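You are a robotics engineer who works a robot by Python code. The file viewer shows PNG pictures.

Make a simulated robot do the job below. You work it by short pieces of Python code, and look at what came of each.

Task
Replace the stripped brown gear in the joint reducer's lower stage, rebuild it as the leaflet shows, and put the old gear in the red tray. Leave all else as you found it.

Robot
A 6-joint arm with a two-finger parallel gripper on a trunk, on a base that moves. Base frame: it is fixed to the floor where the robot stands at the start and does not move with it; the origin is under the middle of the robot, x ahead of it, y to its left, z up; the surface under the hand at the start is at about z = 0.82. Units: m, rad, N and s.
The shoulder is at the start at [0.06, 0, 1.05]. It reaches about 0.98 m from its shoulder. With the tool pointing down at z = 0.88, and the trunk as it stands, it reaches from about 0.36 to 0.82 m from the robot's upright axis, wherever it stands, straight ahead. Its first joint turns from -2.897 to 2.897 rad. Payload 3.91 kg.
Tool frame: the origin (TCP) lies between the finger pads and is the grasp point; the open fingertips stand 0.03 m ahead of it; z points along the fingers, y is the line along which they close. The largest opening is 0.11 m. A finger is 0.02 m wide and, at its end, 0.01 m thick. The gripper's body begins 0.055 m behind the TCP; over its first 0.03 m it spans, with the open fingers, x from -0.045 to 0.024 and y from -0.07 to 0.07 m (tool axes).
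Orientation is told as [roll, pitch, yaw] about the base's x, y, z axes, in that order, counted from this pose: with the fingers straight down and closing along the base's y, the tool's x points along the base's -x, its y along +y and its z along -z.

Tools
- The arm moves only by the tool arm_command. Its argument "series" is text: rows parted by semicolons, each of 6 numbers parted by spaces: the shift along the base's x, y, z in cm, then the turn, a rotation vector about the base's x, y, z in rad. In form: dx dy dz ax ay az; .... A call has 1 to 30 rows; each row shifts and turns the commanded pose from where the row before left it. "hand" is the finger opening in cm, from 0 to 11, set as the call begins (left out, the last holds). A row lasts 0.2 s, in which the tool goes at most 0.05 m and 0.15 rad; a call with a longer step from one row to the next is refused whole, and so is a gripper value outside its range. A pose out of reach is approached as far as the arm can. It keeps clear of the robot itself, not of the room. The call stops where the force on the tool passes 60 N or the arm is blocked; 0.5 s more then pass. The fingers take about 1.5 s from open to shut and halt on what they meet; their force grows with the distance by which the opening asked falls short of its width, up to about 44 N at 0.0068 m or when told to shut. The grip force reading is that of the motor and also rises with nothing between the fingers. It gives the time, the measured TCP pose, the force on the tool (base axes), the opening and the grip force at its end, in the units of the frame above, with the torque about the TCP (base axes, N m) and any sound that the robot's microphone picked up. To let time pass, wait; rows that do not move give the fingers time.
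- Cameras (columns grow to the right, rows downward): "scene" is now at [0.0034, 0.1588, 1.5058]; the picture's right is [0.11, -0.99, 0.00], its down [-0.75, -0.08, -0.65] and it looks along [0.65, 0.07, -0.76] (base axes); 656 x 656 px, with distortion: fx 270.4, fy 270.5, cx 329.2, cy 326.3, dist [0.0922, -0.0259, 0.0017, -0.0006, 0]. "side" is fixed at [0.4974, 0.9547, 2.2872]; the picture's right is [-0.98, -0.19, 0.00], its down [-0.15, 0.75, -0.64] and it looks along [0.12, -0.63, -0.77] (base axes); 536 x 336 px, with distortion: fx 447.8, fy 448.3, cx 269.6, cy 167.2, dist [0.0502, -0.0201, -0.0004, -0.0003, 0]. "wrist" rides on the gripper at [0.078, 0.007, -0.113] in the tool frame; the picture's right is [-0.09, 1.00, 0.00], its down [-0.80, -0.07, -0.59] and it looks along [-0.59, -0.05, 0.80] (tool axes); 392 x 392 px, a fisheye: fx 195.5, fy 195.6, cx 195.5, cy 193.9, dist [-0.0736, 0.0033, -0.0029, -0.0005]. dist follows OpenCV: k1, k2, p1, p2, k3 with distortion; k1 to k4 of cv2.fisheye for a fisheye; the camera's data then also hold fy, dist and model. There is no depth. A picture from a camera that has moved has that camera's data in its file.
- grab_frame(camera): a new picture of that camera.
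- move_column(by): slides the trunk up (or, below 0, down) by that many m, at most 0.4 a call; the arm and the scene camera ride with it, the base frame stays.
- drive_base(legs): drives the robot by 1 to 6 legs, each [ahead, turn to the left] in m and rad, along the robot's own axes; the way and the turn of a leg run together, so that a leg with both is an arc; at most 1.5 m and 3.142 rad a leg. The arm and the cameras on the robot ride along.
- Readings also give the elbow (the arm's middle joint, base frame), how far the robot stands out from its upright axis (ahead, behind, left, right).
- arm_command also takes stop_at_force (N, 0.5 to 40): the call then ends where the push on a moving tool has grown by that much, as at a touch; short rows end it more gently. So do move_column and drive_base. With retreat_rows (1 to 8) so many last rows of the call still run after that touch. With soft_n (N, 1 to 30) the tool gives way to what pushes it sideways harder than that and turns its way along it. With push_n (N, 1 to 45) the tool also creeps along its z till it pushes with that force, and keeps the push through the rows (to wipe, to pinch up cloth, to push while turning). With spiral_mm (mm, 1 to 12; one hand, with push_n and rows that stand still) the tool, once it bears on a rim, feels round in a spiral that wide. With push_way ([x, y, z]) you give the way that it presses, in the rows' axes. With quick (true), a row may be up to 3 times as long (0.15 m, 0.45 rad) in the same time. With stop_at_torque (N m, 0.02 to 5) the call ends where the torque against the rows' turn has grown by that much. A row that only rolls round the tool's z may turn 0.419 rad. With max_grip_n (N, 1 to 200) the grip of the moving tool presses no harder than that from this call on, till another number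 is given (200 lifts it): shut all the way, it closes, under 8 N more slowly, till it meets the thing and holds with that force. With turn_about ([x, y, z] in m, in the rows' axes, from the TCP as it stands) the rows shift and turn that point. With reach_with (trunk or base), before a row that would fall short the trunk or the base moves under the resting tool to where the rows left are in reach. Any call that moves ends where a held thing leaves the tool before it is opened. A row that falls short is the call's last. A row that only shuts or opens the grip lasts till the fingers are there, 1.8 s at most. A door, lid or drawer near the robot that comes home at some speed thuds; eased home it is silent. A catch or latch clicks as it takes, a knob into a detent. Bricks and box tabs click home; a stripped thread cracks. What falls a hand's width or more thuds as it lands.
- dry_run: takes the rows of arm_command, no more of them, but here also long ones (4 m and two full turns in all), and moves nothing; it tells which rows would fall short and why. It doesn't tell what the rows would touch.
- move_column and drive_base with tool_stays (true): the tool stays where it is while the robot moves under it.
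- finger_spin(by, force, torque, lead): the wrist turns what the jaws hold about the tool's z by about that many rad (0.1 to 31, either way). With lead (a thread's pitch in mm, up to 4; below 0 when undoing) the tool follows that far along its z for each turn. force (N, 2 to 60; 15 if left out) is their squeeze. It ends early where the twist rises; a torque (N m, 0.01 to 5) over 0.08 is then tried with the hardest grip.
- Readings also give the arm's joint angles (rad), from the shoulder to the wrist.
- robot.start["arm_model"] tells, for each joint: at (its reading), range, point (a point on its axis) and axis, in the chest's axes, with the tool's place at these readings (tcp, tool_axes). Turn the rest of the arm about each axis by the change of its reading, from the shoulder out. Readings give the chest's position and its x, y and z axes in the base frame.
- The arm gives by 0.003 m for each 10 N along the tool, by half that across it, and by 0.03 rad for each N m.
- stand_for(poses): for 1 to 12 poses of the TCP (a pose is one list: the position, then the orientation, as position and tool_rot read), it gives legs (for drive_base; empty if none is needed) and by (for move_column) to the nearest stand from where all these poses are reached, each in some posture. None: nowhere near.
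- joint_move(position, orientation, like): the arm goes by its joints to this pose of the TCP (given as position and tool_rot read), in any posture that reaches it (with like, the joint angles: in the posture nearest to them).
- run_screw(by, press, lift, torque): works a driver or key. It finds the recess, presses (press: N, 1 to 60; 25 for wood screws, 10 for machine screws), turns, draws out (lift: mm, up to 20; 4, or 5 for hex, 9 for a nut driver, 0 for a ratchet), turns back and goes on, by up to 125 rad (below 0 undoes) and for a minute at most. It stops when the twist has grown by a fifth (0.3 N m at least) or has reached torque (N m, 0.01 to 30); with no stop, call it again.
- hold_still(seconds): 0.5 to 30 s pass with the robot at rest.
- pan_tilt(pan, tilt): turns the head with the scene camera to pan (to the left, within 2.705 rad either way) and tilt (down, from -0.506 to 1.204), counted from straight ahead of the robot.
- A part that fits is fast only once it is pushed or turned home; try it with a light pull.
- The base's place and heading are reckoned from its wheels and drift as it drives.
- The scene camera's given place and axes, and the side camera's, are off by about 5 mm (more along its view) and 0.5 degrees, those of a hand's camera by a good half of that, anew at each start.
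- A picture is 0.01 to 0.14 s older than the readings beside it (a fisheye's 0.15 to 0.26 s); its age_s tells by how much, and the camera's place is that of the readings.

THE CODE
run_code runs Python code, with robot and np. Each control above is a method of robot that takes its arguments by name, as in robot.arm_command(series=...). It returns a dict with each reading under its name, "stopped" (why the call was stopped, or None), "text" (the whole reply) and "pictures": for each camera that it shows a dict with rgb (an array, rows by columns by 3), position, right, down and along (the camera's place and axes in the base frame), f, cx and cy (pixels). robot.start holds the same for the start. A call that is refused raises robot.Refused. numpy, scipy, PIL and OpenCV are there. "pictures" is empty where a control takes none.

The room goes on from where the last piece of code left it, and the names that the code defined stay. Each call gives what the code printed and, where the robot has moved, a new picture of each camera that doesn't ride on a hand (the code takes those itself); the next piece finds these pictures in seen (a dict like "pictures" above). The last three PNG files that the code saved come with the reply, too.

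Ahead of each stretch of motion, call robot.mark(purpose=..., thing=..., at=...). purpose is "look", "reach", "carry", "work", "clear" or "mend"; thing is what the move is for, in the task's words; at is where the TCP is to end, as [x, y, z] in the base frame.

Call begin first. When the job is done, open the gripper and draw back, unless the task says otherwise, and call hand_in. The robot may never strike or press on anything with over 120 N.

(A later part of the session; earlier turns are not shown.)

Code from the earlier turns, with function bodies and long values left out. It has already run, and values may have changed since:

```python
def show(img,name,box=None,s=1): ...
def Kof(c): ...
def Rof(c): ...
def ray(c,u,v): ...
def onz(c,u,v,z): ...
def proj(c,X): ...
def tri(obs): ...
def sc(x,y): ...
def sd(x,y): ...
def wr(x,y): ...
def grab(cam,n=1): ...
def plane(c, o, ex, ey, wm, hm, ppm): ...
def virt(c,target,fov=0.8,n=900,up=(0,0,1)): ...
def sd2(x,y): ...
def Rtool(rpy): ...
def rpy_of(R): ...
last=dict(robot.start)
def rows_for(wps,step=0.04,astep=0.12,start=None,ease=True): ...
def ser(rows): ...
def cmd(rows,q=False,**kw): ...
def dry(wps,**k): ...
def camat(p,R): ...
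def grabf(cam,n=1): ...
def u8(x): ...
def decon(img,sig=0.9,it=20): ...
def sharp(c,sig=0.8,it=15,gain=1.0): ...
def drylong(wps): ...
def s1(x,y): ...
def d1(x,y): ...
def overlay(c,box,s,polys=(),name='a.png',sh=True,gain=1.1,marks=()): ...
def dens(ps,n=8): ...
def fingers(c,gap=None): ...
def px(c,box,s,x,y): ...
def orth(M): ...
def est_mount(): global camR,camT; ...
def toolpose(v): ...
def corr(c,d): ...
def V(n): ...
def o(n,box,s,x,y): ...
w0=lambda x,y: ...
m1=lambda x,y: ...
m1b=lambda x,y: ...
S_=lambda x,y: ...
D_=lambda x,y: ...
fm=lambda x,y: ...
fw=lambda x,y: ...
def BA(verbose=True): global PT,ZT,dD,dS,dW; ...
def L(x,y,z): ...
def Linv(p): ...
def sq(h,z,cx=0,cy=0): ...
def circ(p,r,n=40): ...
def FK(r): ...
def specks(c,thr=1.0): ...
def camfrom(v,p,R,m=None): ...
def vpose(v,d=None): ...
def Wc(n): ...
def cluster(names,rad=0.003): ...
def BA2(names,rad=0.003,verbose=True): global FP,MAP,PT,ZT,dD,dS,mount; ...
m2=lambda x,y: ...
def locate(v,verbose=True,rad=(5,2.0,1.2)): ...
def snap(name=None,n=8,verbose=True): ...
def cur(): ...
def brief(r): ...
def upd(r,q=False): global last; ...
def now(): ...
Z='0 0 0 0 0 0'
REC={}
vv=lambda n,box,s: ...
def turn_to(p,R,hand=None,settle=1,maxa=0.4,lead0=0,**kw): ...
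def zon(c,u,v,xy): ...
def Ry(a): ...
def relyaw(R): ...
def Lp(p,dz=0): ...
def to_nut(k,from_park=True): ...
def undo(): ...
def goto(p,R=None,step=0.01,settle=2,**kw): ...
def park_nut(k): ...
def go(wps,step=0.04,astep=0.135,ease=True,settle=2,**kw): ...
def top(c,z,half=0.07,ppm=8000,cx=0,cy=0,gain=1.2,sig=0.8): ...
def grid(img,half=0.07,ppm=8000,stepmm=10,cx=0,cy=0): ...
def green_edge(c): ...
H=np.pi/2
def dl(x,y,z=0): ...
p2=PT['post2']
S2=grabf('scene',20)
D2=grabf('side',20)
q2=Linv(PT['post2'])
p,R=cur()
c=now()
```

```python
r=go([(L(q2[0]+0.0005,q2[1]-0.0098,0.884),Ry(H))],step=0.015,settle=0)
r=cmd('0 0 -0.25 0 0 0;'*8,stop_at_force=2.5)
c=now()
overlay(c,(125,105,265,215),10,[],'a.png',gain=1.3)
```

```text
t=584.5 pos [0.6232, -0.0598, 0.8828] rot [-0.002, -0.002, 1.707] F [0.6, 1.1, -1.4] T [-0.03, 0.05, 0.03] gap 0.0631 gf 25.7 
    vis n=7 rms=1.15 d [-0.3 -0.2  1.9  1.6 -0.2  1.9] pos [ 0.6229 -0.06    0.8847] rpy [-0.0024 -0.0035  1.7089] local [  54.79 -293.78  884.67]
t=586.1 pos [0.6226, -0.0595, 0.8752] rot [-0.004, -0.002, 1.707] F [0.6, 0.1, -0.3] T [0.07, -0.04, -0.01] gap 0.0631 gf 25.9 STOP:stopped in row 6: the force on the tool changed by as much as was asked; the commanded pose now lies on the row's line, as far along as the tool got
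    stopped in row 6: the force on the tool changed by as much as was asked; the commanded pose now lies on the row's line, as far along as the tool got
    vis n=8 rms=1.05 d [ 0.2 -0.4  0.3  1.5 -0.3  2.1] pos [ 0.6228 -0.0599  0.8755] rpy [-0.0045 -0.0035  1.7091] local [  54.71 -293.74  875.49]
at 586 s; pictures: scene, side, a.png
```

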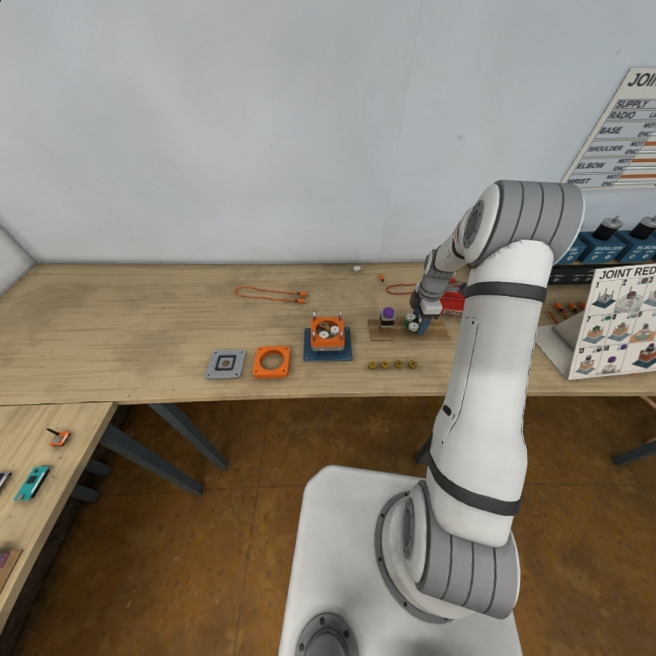

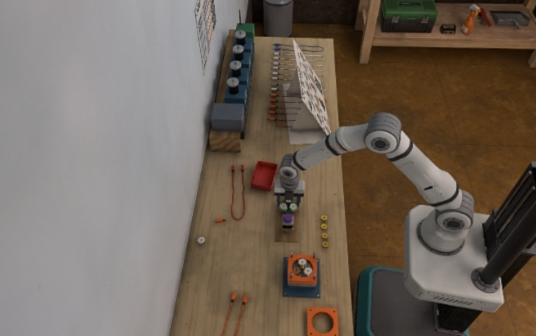

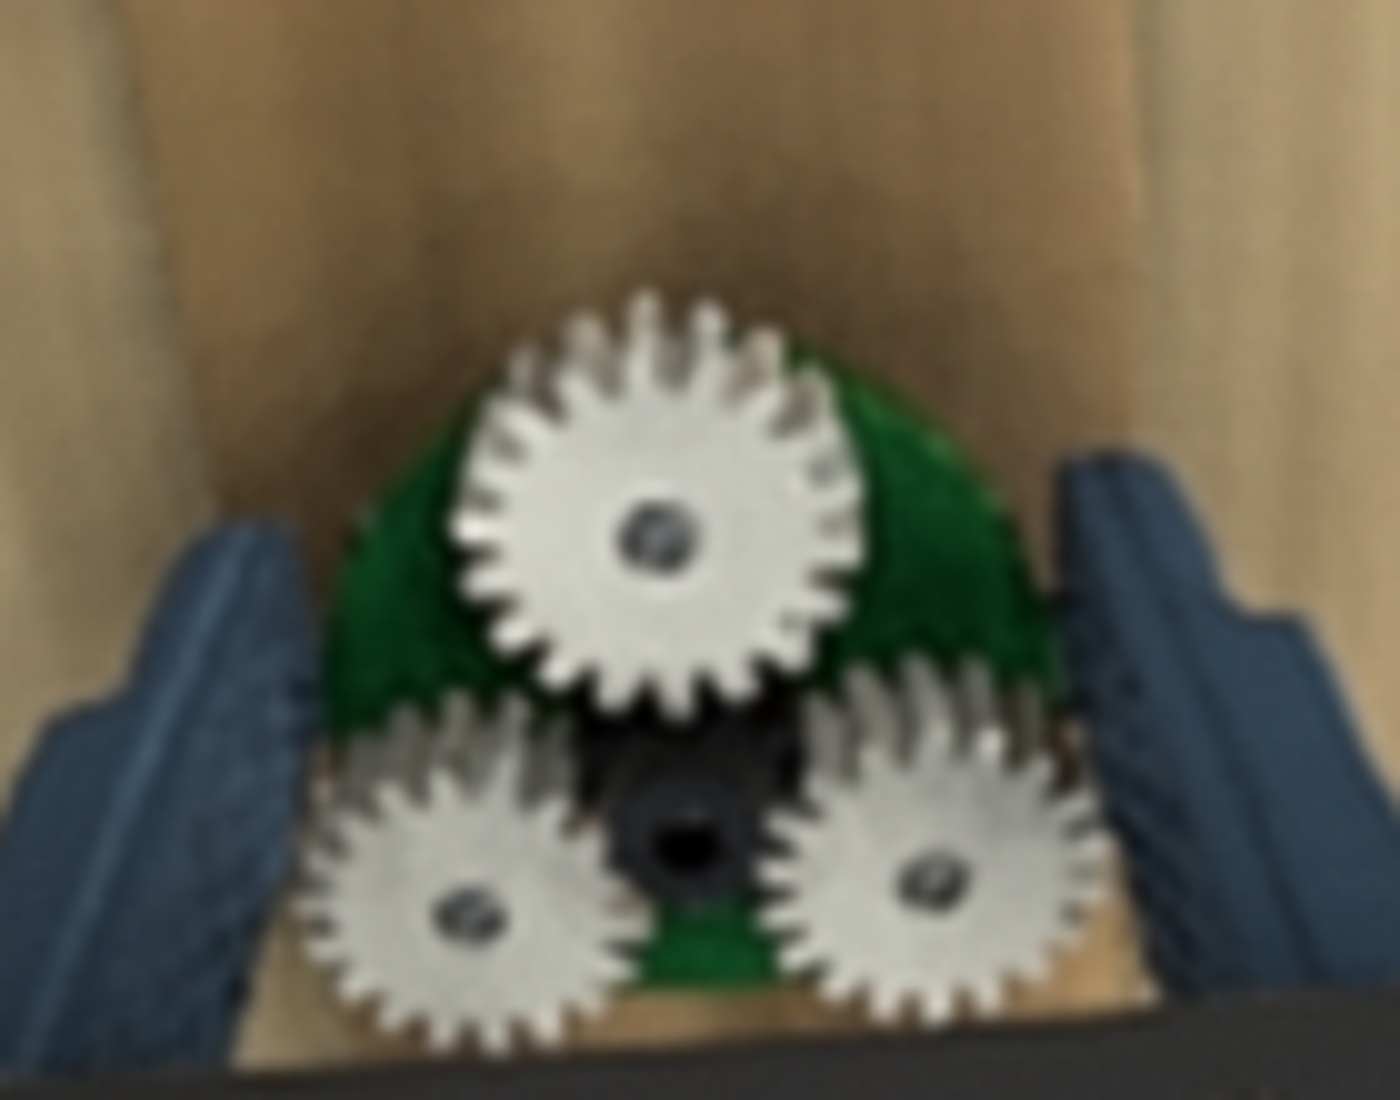

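```python
REC['car_rest']=last['_v']
robot.mark(purpose='clear',thing='green carrier',at=(cur()[0]+[0,0,0.05]).tolist())
r=cmd(Z+';'+Z,hand=8.0,max_grip_n=200)
REC['car_released']=last['_v']
overlay(now(),(125,105,265,215),6,[],'c.png',gain=1.3)
p,R=cur()
robot.mark(purpose='reach',thing='lower orange ring gear',at=L(0,0,0.911).tolist())
r=go([(p+[0,0,0.05],R),(L(0.05,-0.26,0.975),Ry(1.3)),(L(0.005,-0.03,0.985),Ry(0.08)),(L(0,0,0.968),Ry(0)),(L(0,0,0.945),Ry(0))],hand=11)
c=snap(n=20); vlo=last['_v']; print(vlo)
overlay(c,(125,85,265,195),10,[],'a.png',gain=1.3)
show(grid(top(c,0.890,0.055,10000),0.055,10000),'b.png')
```

```text
t=587.1 pos [0.6227, -0.0595, 0.8748] rot [0.007, -0.005, 1.708] F [1.3, -1.0, 0.8] T [0.0, 0.02, -0.01] gap 0.0802 gf 0.1 
    mean force: [-0.2, 0.25, 0.38]
    vis n=8 rms=1.14 d [ 0.2 -0.5  0.   1.  -1.3  1.4] pos [ 0.6229 -0.06    0.8748] rpy [ 0.0055 -0.0058  1.7094] local [  54.77 -293.78  874.82]
t=590.8 pos [0.5277, 0.2257, 0.9451] rot [-0.004, 0.004, 0.134] F [0.5, -0.2, 0.2] T [0.01, 0.02, -0.01] gap 0.1099 gf 0.0 
    mean force: [0.31, -0.06, -0.07]
    vis n=33 rms=0.99 d [-0.2 -1.3  0.9 -1.7  1.   1.3] pos [0.5275 0.2244 0.946 ] rpy [-0.0056  0.0052  0.1353] local [ -0.89   0.96 946.  ]
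    vis n=31 rms=0.62 d [-0.3 -1.3  0.9 -2.1  1.   1.1] pos [0.5274 0.2244 0.946 ] rpy [-0.006   0.0053  0.135 ] local [ -0.93   0.98 946.02]
v73
at 591 s; pictures: scene, side, c.png, a.png, b.png
```

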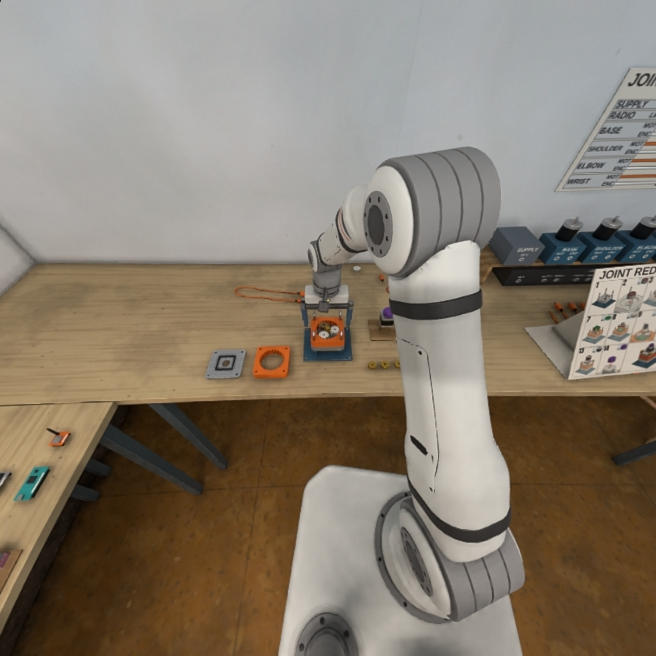

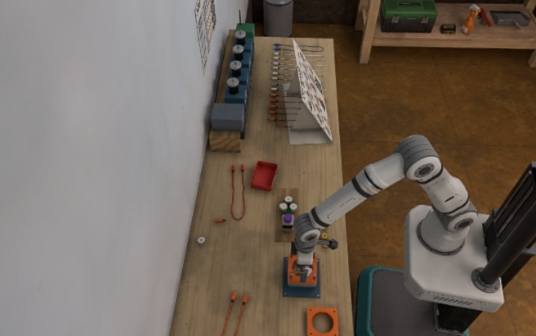

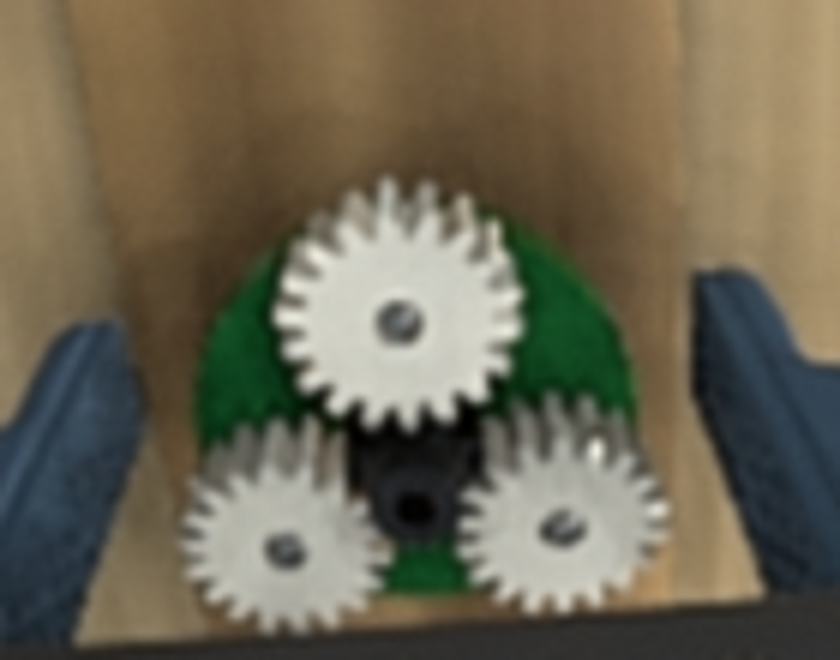

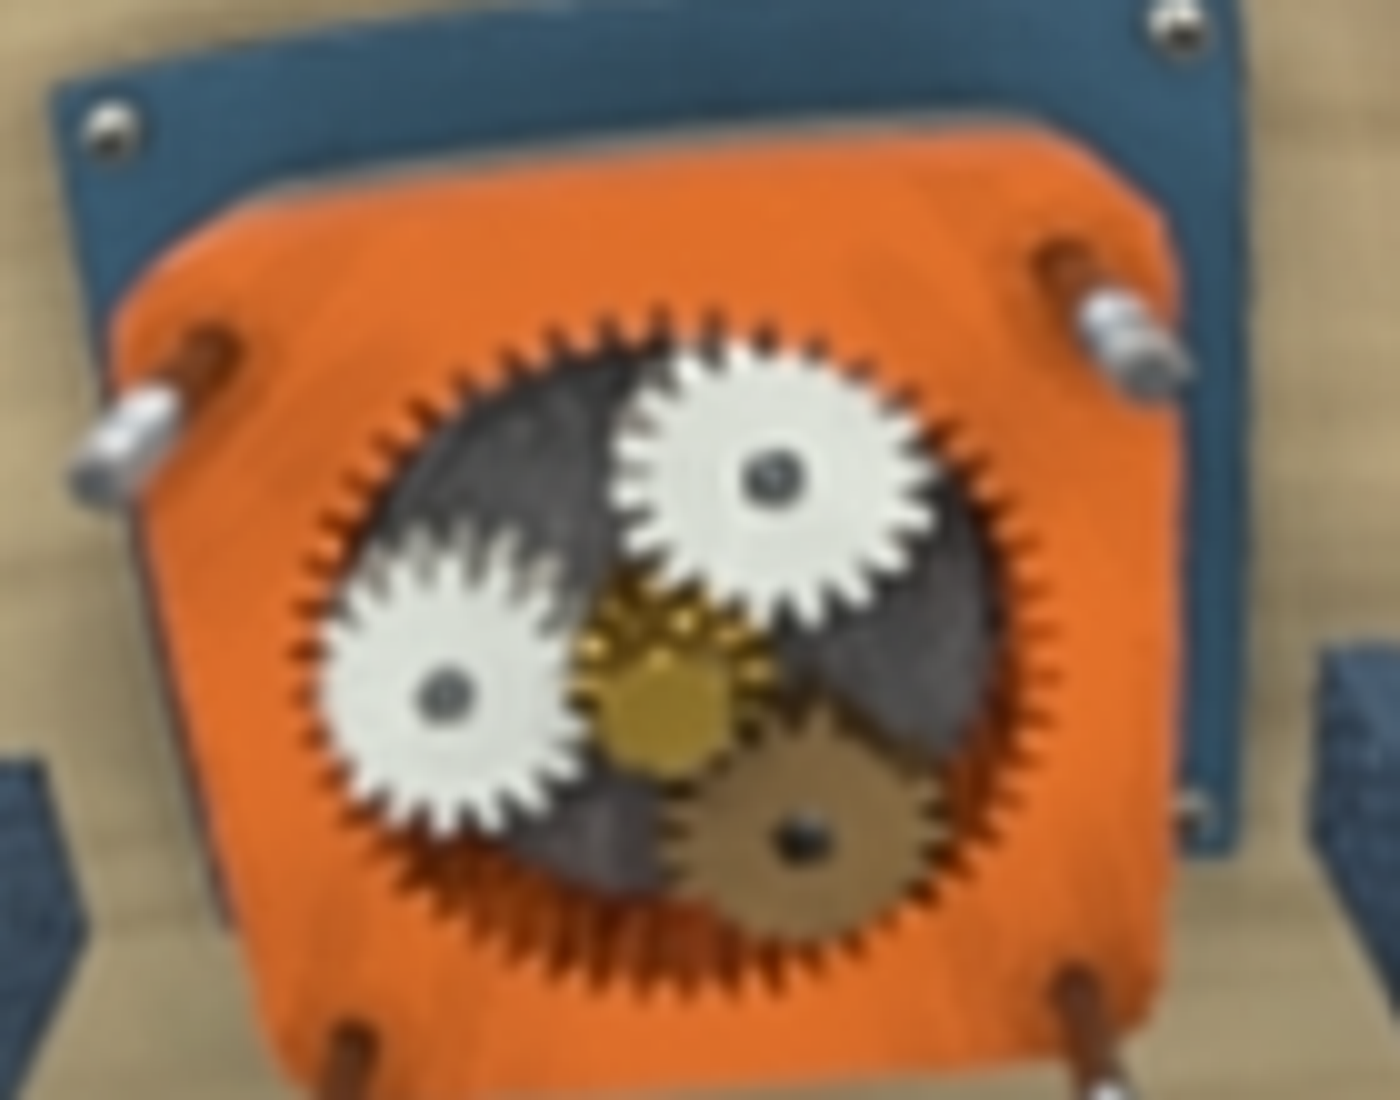

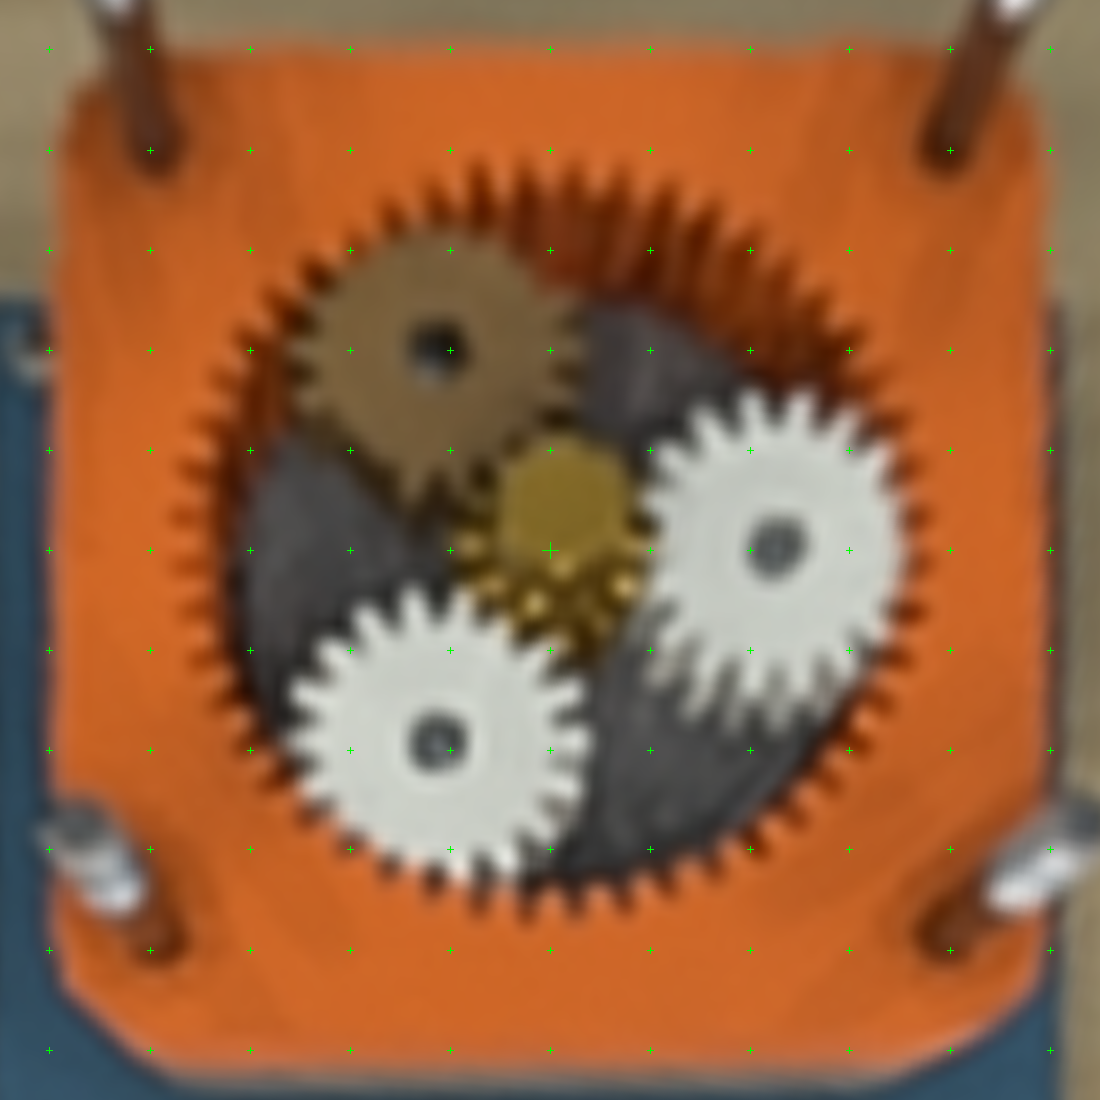

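```python
r=goto(L(0.0,0.0002,0.910),Ry(0),step=0.012)
r=cmd(Z+';'+Z,hand=0)
REC['ring1_seat']=last['_v']
assert abs(r['ft_force'][1])<8
robot.mark(purpose='carry',thing='lower ring gear to the bench',at=L(0.055,0.165,0.859).tolist())
r=cmd('0 0 0.2 0 0 0; 0 0 0.3 0 0 0;'+'0 0 0.5 0 0 0;'*13+Z+';'+Z,stop_at_force=12)
c=now()
overlay(c,(70,40,330,215),5,[],'a.png',gain=1.2)
```

```text
t=592.1 pos [0.5285, 0.2231, 0.9088] rot [0.0, 0.004, 0.135] F [-0.2, -0.7, -0.3] T [-0.03, -0.03, 0.0] gap 0.1099 gf 0.1 
    mean force: [-0.37, 0.24, -0.01]
    vis n=28 rms=0.75 d [ 0.6  0.4  0.6  1.3 -0.6  0.3] pos [0.5291 0.2235 0.9094] rpy [0.0012 0.0032 0.1353] local [  0.59  -0.21 909.44]
t=593.3 pos [0.5293, 0.2255, 0.9083] rot [0.0, 0.004, 0.135] F [0.5, -0.6, -0.6] T [0.06, -0.04, 0.03] gap 0.0973 gf 43.6 
    mean force: [0.13, -0.04, 0.2]
    vis n=27 rms=0.81 d [-0.2 -1.2  0.8  1.1  0.1  1.6] pos [0.5291 0.2243 0.9091] rpy [0.0011 0.004  0.1367] local [  0.71   0.6  909.06]
t=596.9 pos [0.5292, 0.2235, 0.9784] rot [0.0, 0.004, 0.135] F [-0.3, -0.5, -1.5] T [-0.03, 0.02, 0.0] gap 0.0973 gf 44.1 
    mean force: [0.23, -0.22, -0.93]
    vis n=36 rms=0.70 d [-0.2  0.8 -0.   1.8 -0.1  1. ] pos [0.529  0.2243 0.9784] rpy [0.0018 0.0037 0.136 ] local [  0.6    0.66 978.35]
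at 597 s; pictures: scene, side, a.png
```

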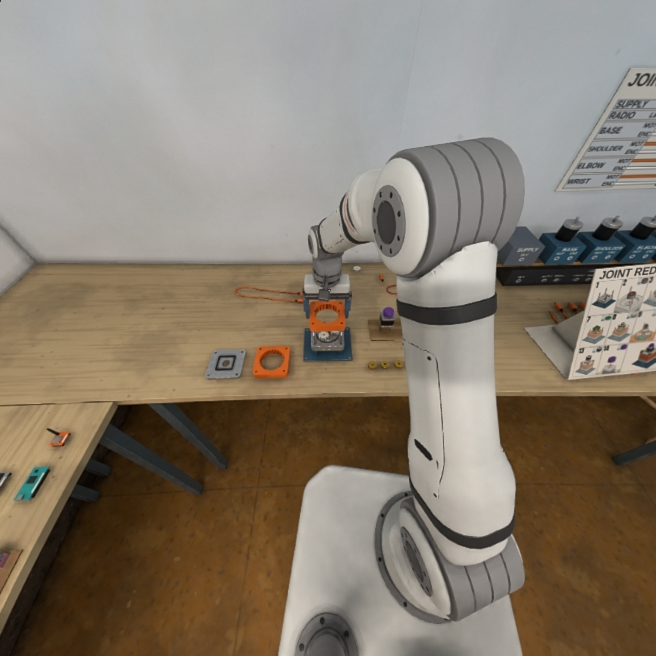

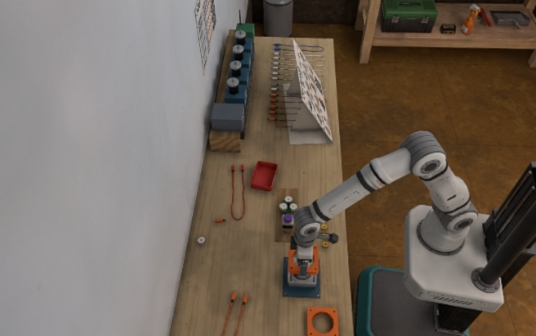

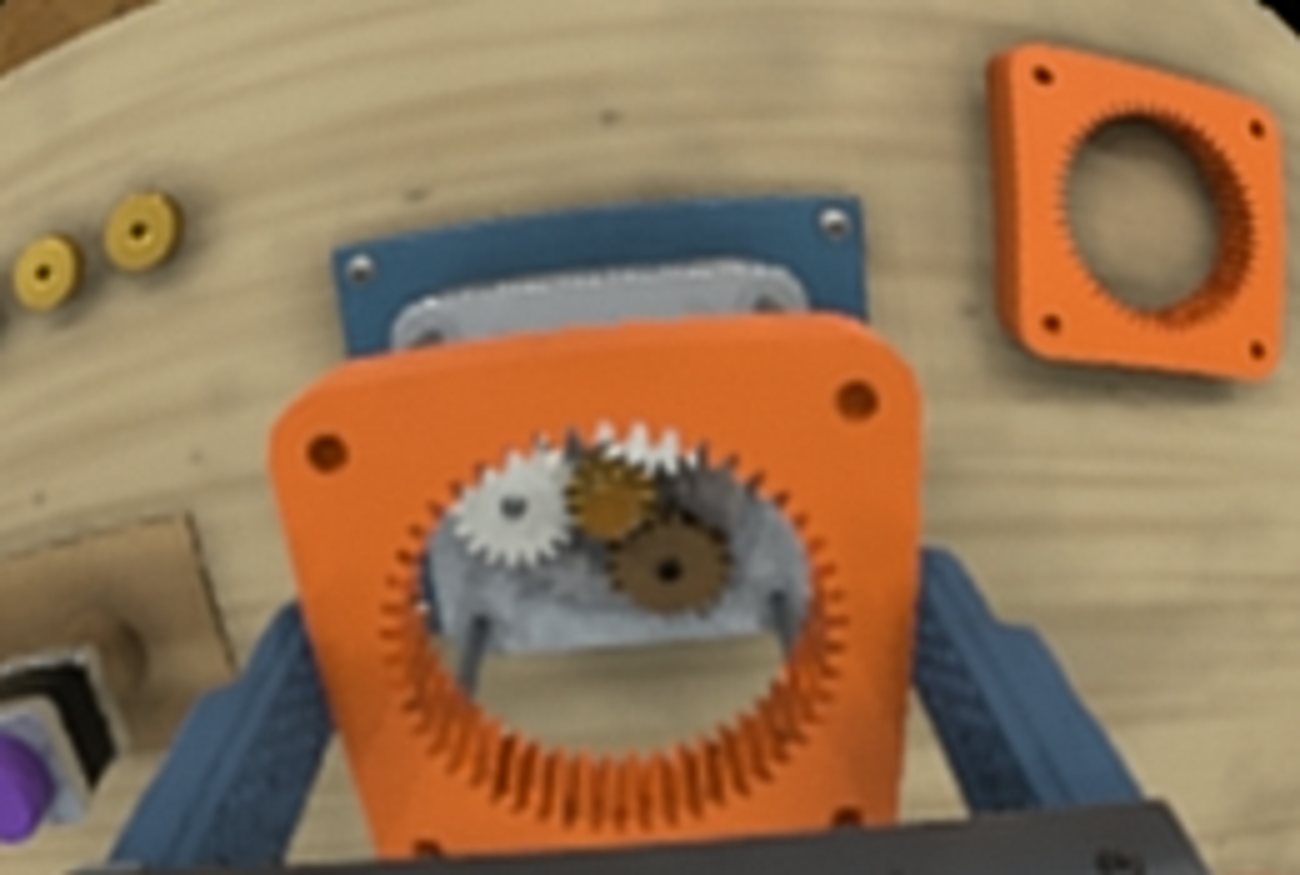

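```python
REC['ring1_lift']=last['_v']
p,R=cur()
r=go([(p+[0,0.003,0.010],R),(L(0.03,0.11,0.99),R),(L(0.053,0.16,0.93),Ry(0)),(L(0.055,0.165,0.868),Ry(0))],settle=0)
r=cmd('0 0 -0.3 0 0 0;'*7,stop_at_force=3)
c=now()
overlay(c,(0,20,392,215),3.5,[],'a.png',gain=1.2)
```

```text
t=599.1 pos [0.5609, 0.3966, 0.8693] rot [-0.004, 0.001, 0.134] F [-1.1, 0.2, -0.7] T [0.01, 0.01, 0.03] gap 0.0973 gf 43.9 
    vis n=6 rms=1.17 d [ 1.2  0.4 -1.8  3.1  0.1  4.7] pos [0.5621 0.397  0.8675] rpy [-0.0009  0.0007  0.1387] local [ 56.99 167.22 867.54]
t=600.8 pos [0.5596, 0.3948, 0.858] rot [-0.002, 0.001, 0.134] F [-0.6, -0.4, -0.8] T [0.03, 0.01, -0.04] gap 0.0973 gf 44.1 STOP:stopped in row 6: the force on the tool changed by as much as was asked; the commanded pose now lies on the row's line, as far along as the tool got
    stopped in row 6: the force on the tool changed by as much as was asked; the commanded pose now lies on the row's line, as far along as the tool got
    vis n=3 rms=1.12 d [ 0.7 -0.1 -0.8 -0.7  0.1  2.8] pos [0.5603 0.3947 0.8572] rpy [-0.0027  0.0012  0.1368] local [ 54.86 165.18 857.21]
at 601 s; pictures: scene, side, a.png
```

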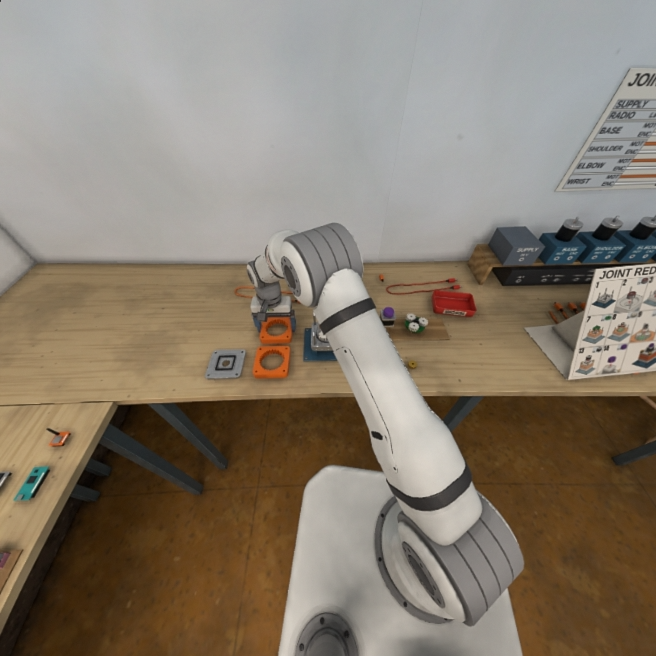

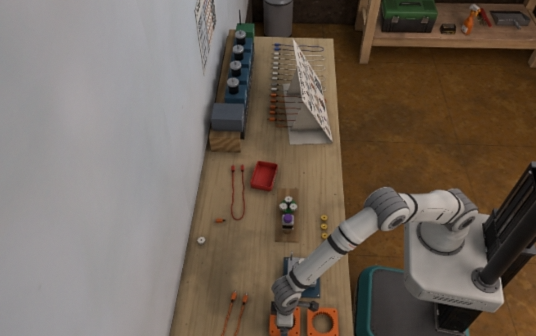

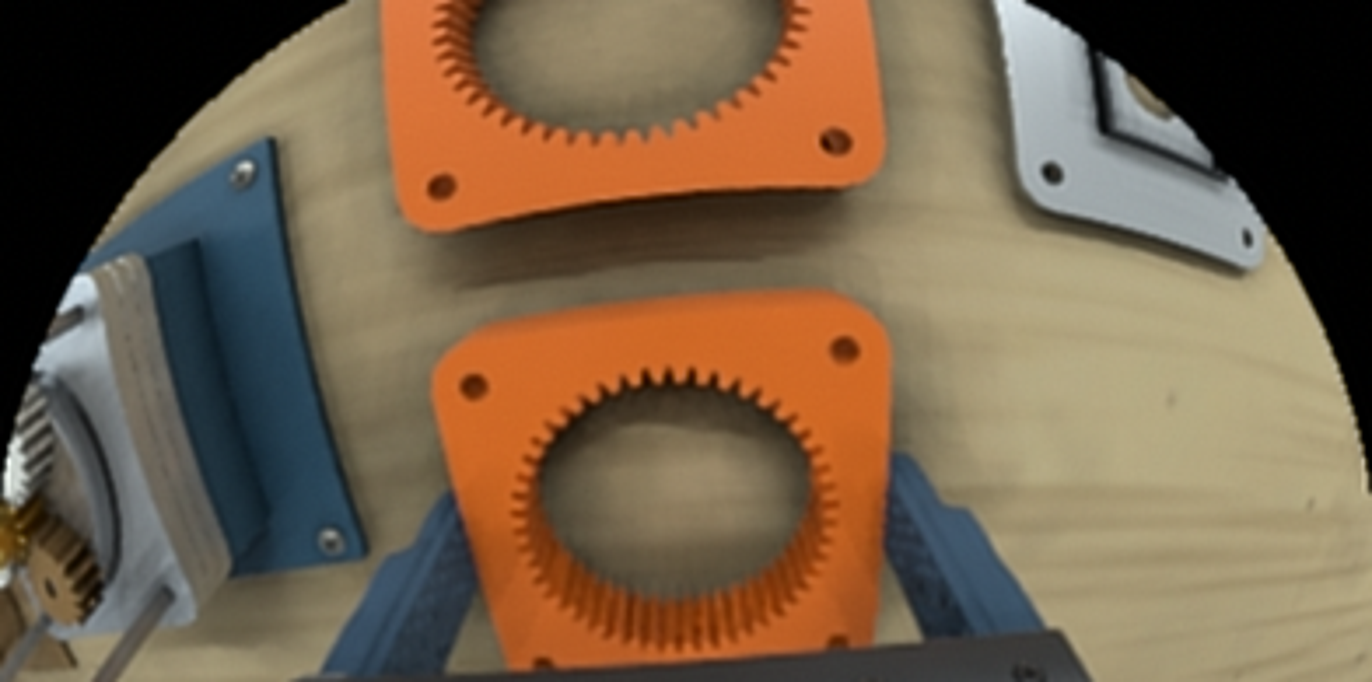

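```python
REC['ring1_rest']=last['_v']
robot.mark(purpose='clear',thing='lower ring gear',at=(cur()[0]+[0,0,0.03]).tolist())
r=cmd('0 0 -0.03 0 0 0;'+Z,hand=11,q=True)
p,R=cur()
r=go([(p+[0,0,0.035],R)],settle=0,ease=False,q=True)
A30=np.radians(30)
robot.mark(purpose='reach',thing='stripped brown gear',at=L(0.0195,0.01125,0.9125).tolist())
r=go([(L(0.05,0.14,0.965),Ry(0.1)),(L(0.023,0.03,0.985),Ry(A30*0.9)),(L(0.0195,0.01125,0.968),Ry(A30)),(L(0.0195,0.01125,0.935),Ry(A30))],step=0.03,hand=4.0)
c=snap(n=20); vb=last['_v']; print(vb)
overlay(c,(125,75,265,195),10,[],'a.png',gain=1.3)
show(grid(top(c,0.891,0.045,12000),0.045,12000),'b.png')
```

```text
t=605.0 pos [0.547, 0.2388, 0.9323] rot [-0.002, 0.001, 0.664] F [0.2, -0.6, -0.1] T [0.05, 0.0, 0.03] gap 0.0404 gf 0.2 
    mean force: [-0.36, 0.04, 0.15]
    vis n=13 rms=0.66 d [ 1.  -0.7  0.4  0.6  0.3  0.7] pos [0.548  0.2381 0.9327] rpy [-0.0013  0.0009  0.6647] local [ 21.32  11.75 932.67]
    vis n=10 rms=0.50 d [ 1.  -0.6  0.3  0.8  0.   1.2] pos [0.548  0.2382 0.9326] rpy [-0.0014  0.0005  0.6652] local [ 21.32  11.78 932.63]
v82
at 605 s; pictures: scene, side, a.png, b.png
```

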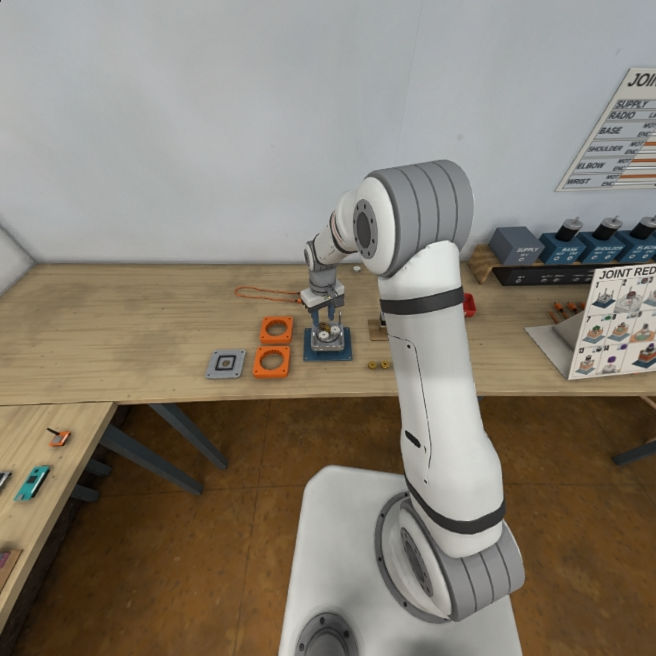

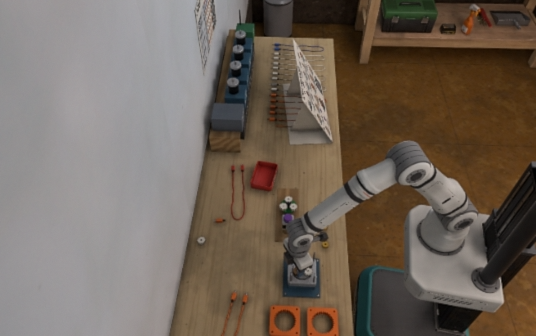

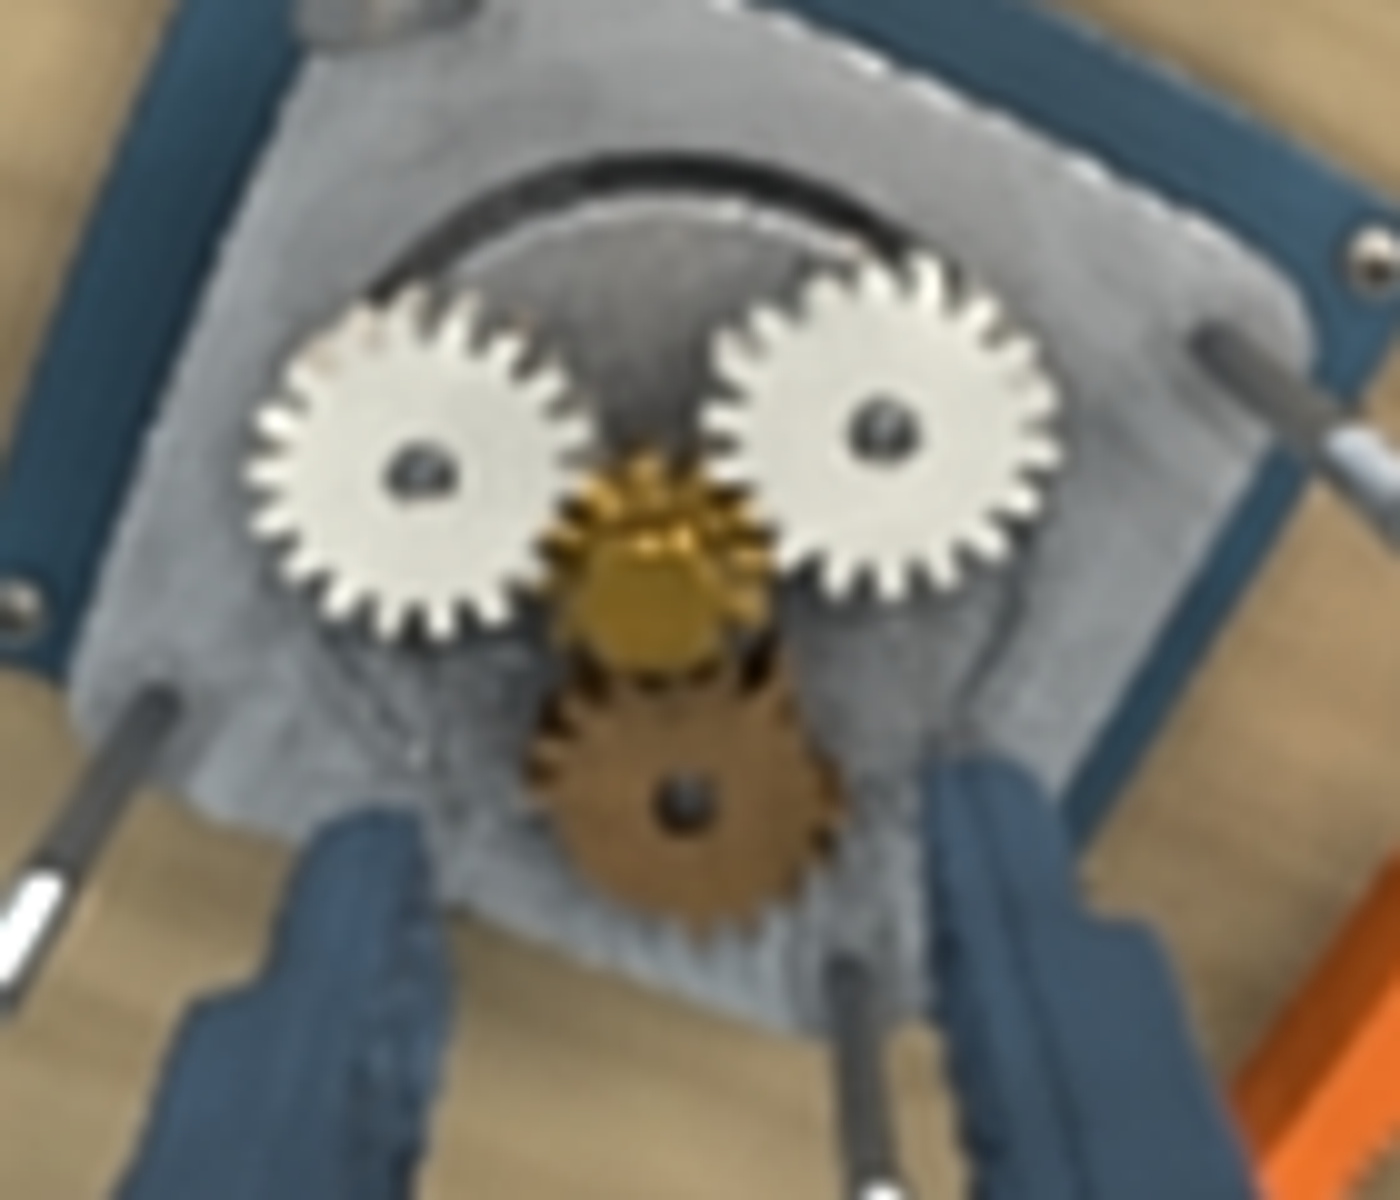

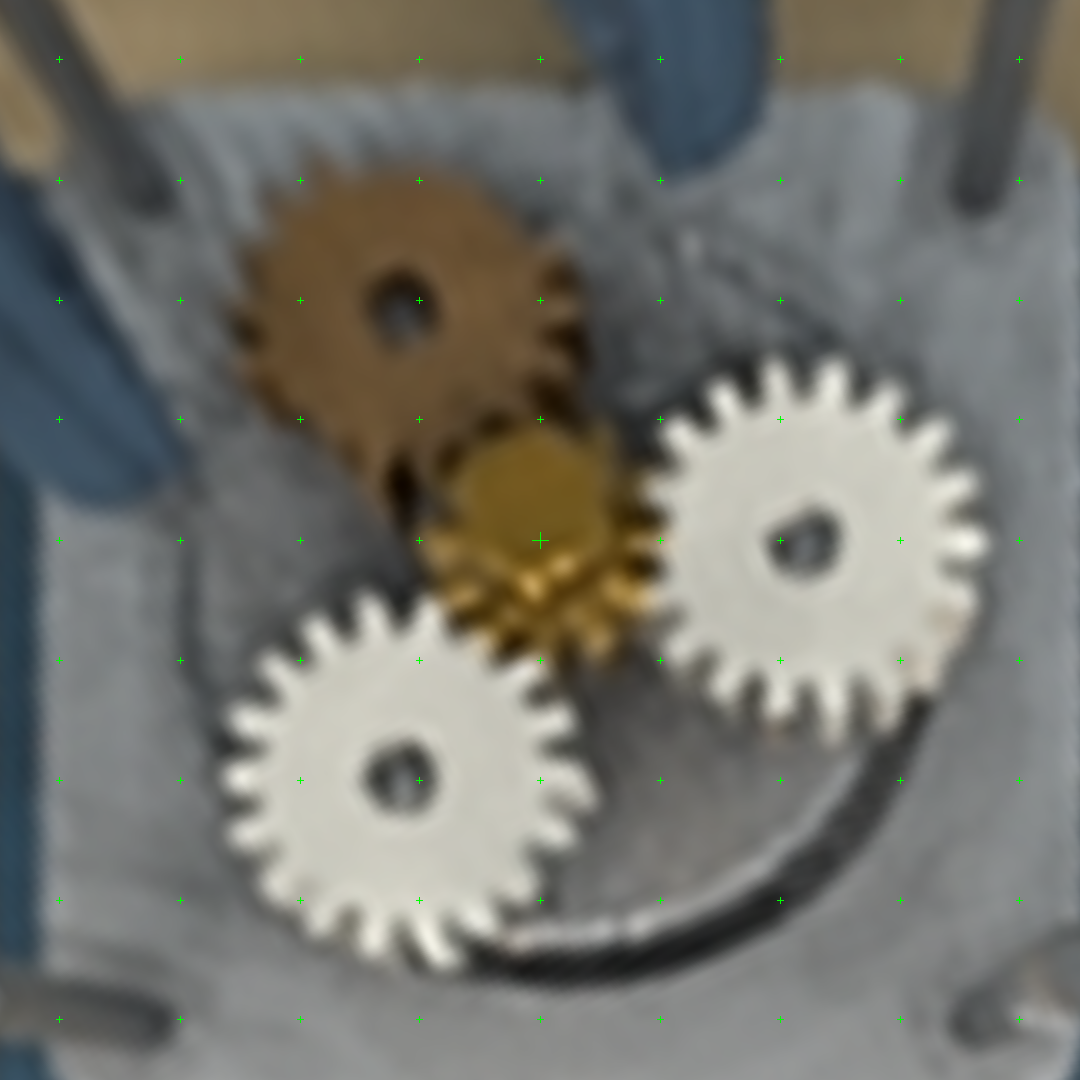

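```python
r=goto(L(0.0196,0.0116,0.913),Ry(A30),step=0.008)
r=cmd(np.zeros((5,6)),hand=0,max_grip_n=14)
REC['brown_seat']=last['_v']
c=now()
overlay(c,(125,75,265,195),10,[],'a.png',gain=1.3)
show(grid(top(c,0.891,0.045,12000),0.045,12000),'b.png')
```

```text
t=606.0 pos [0.5465, 0.2383, 0.9151] rot [0.0, 0.001, 0.656] F [0.2, -0.3, -0.8] T [0.01, -0.02, 0.02] gap 0.0404 gf 0.1 
    mean force: [-0.04, 0.56, 0.01]
    vis n=13 rms=0.62 d [-0.4 -0.4 -0.9 -1.3  0.5 -0.1] pos [0.5461 0.2379 0.9142] rpy [-0.0007  0.0022  0.6559] local [ 19.4   11.79 914.19]
t=608.4 pos [0.5464, 0.2384, 0.9152] rot [0.0, 0.001, 0.656] F [-0.6, 0.5, -0.2] T [0.01, 0.02, 0.0] gap 0.0253 gf 13.0 
    mean force: [-0.06, -0.08, 0.34]
    vis n=14 rms=0.82 d [-0.2 -0.2 -1.2 -1.1  0.5  0.8] pos [0.5462 0.2382 0.914 ] rpy [-0.0006  0.0021  0.6568] local [ 19.52  12.04 913.97]
at 608 s; pictures: scene, side, a.png, b.png
```

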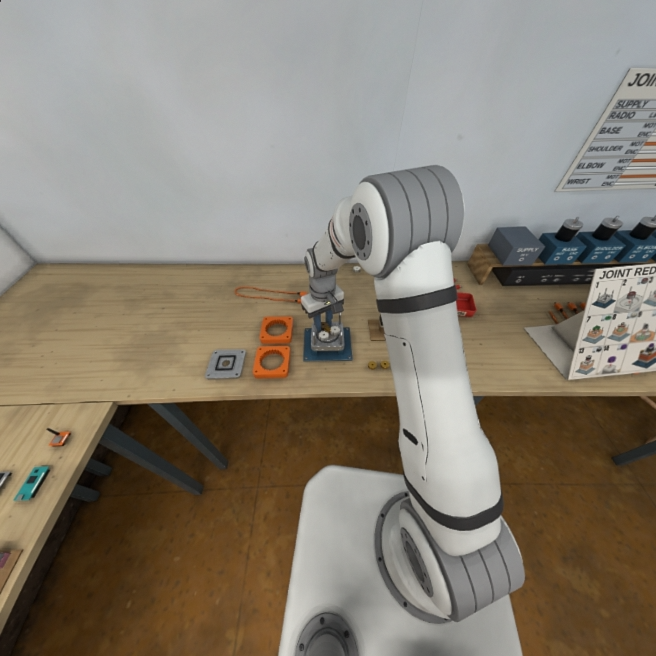

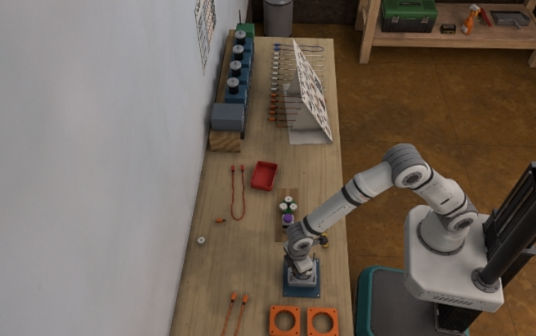

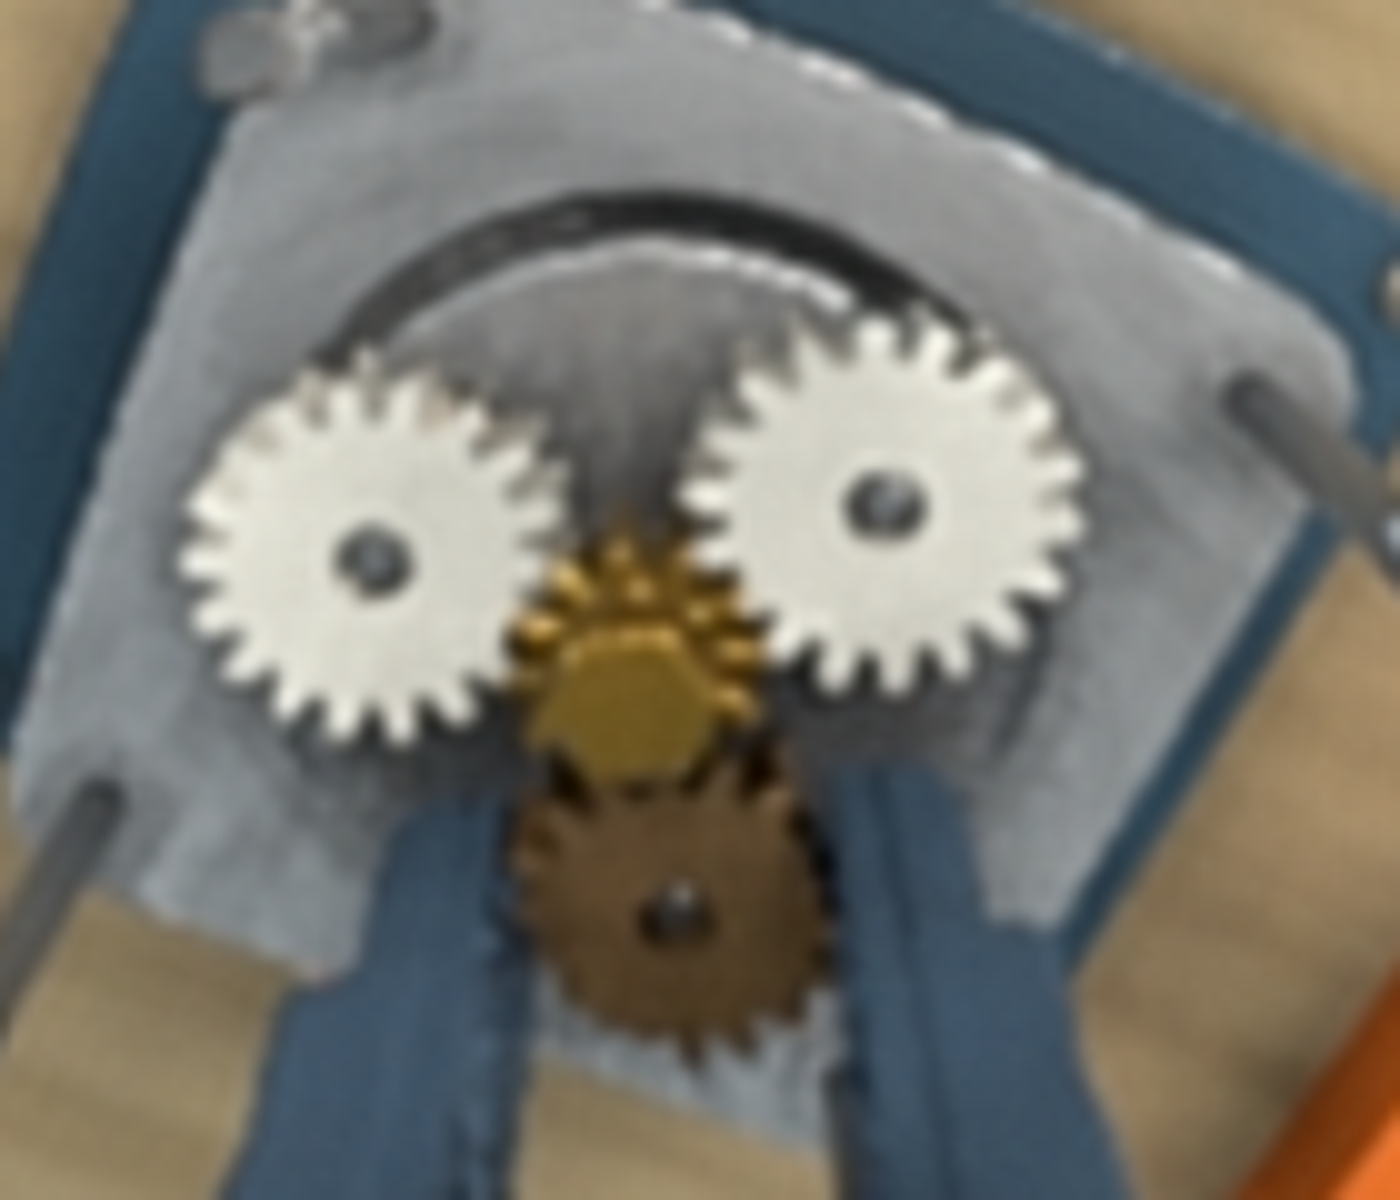

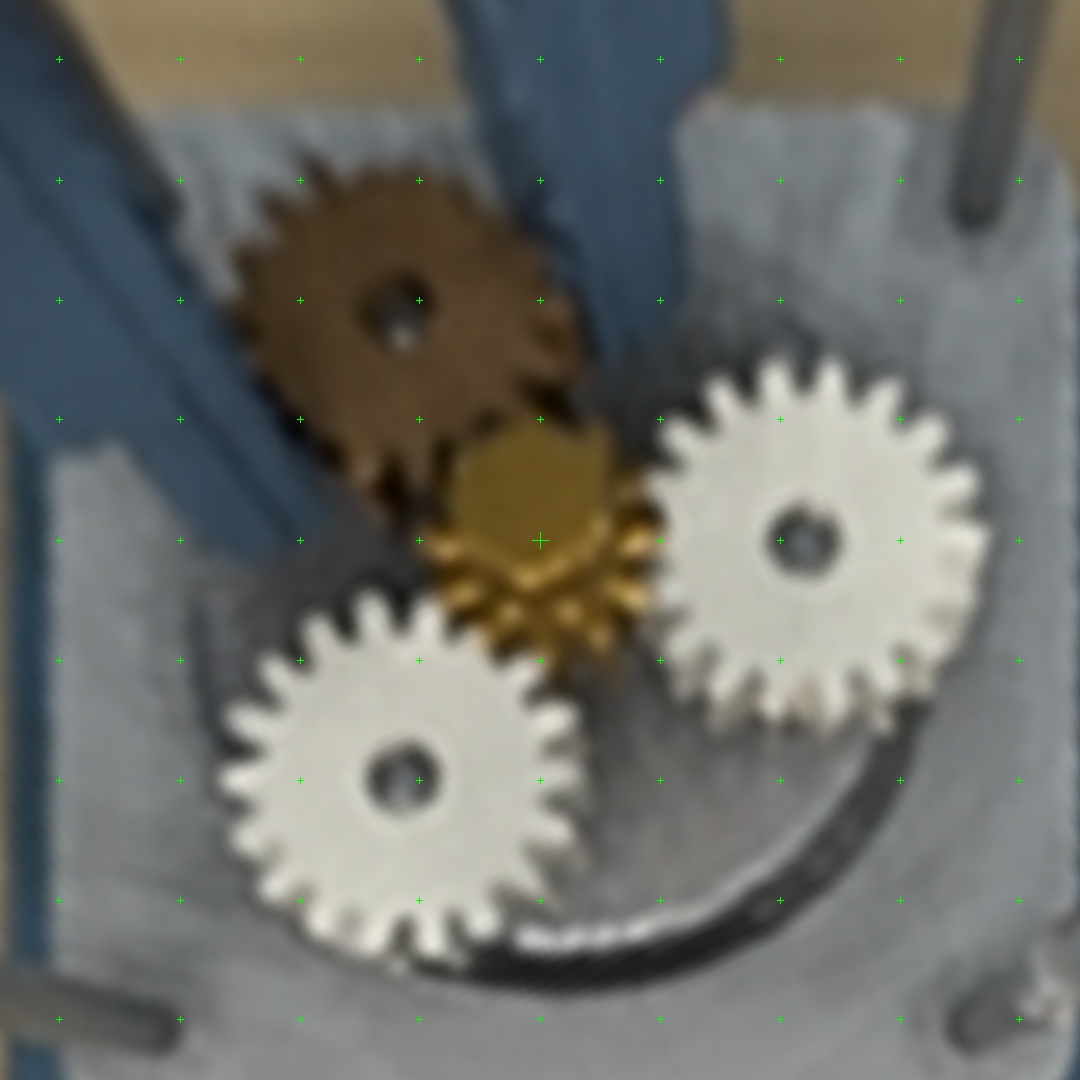

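```python
robot.mark(purpose='work',thing='stripped brown gear: lift it off its pin',at=L(0.0195,0.01125,0.94).tolist())
r=cmd('0 0 0.2 0 0 0; 0 0 0.3 0 0 0;'+'0 0 0.5 0 0 0;'*4+Z+';'+Z,stop_at_force=8)
REC['brown_lift']=last['_v']
c=now()
overlay(c,(125,75,265,195),10,[],'a.png',gain=1.3)
```

```text
t=610.2 pos [0.5475, 0.2376, 0.9398] rot [0.0, 0.001, 0.656] F [-0.3, 0.6, -0.1] T [-0.01, 0.02, -0.01] gap 0.0253 gf 12.3 
    mean force: [-0.16, -0.32, 0.17]
    vis n=18 rms=1.43 d [-0.3 -0.1 -0.1 -0.6  2.1  1.7] pos [0.5472 0.2375 0.9397] rpy [0.0008 0.003  0.6577] local [ 20.41  11.21 939.69]
at 610 s; pictures: scene, side, a.png
```

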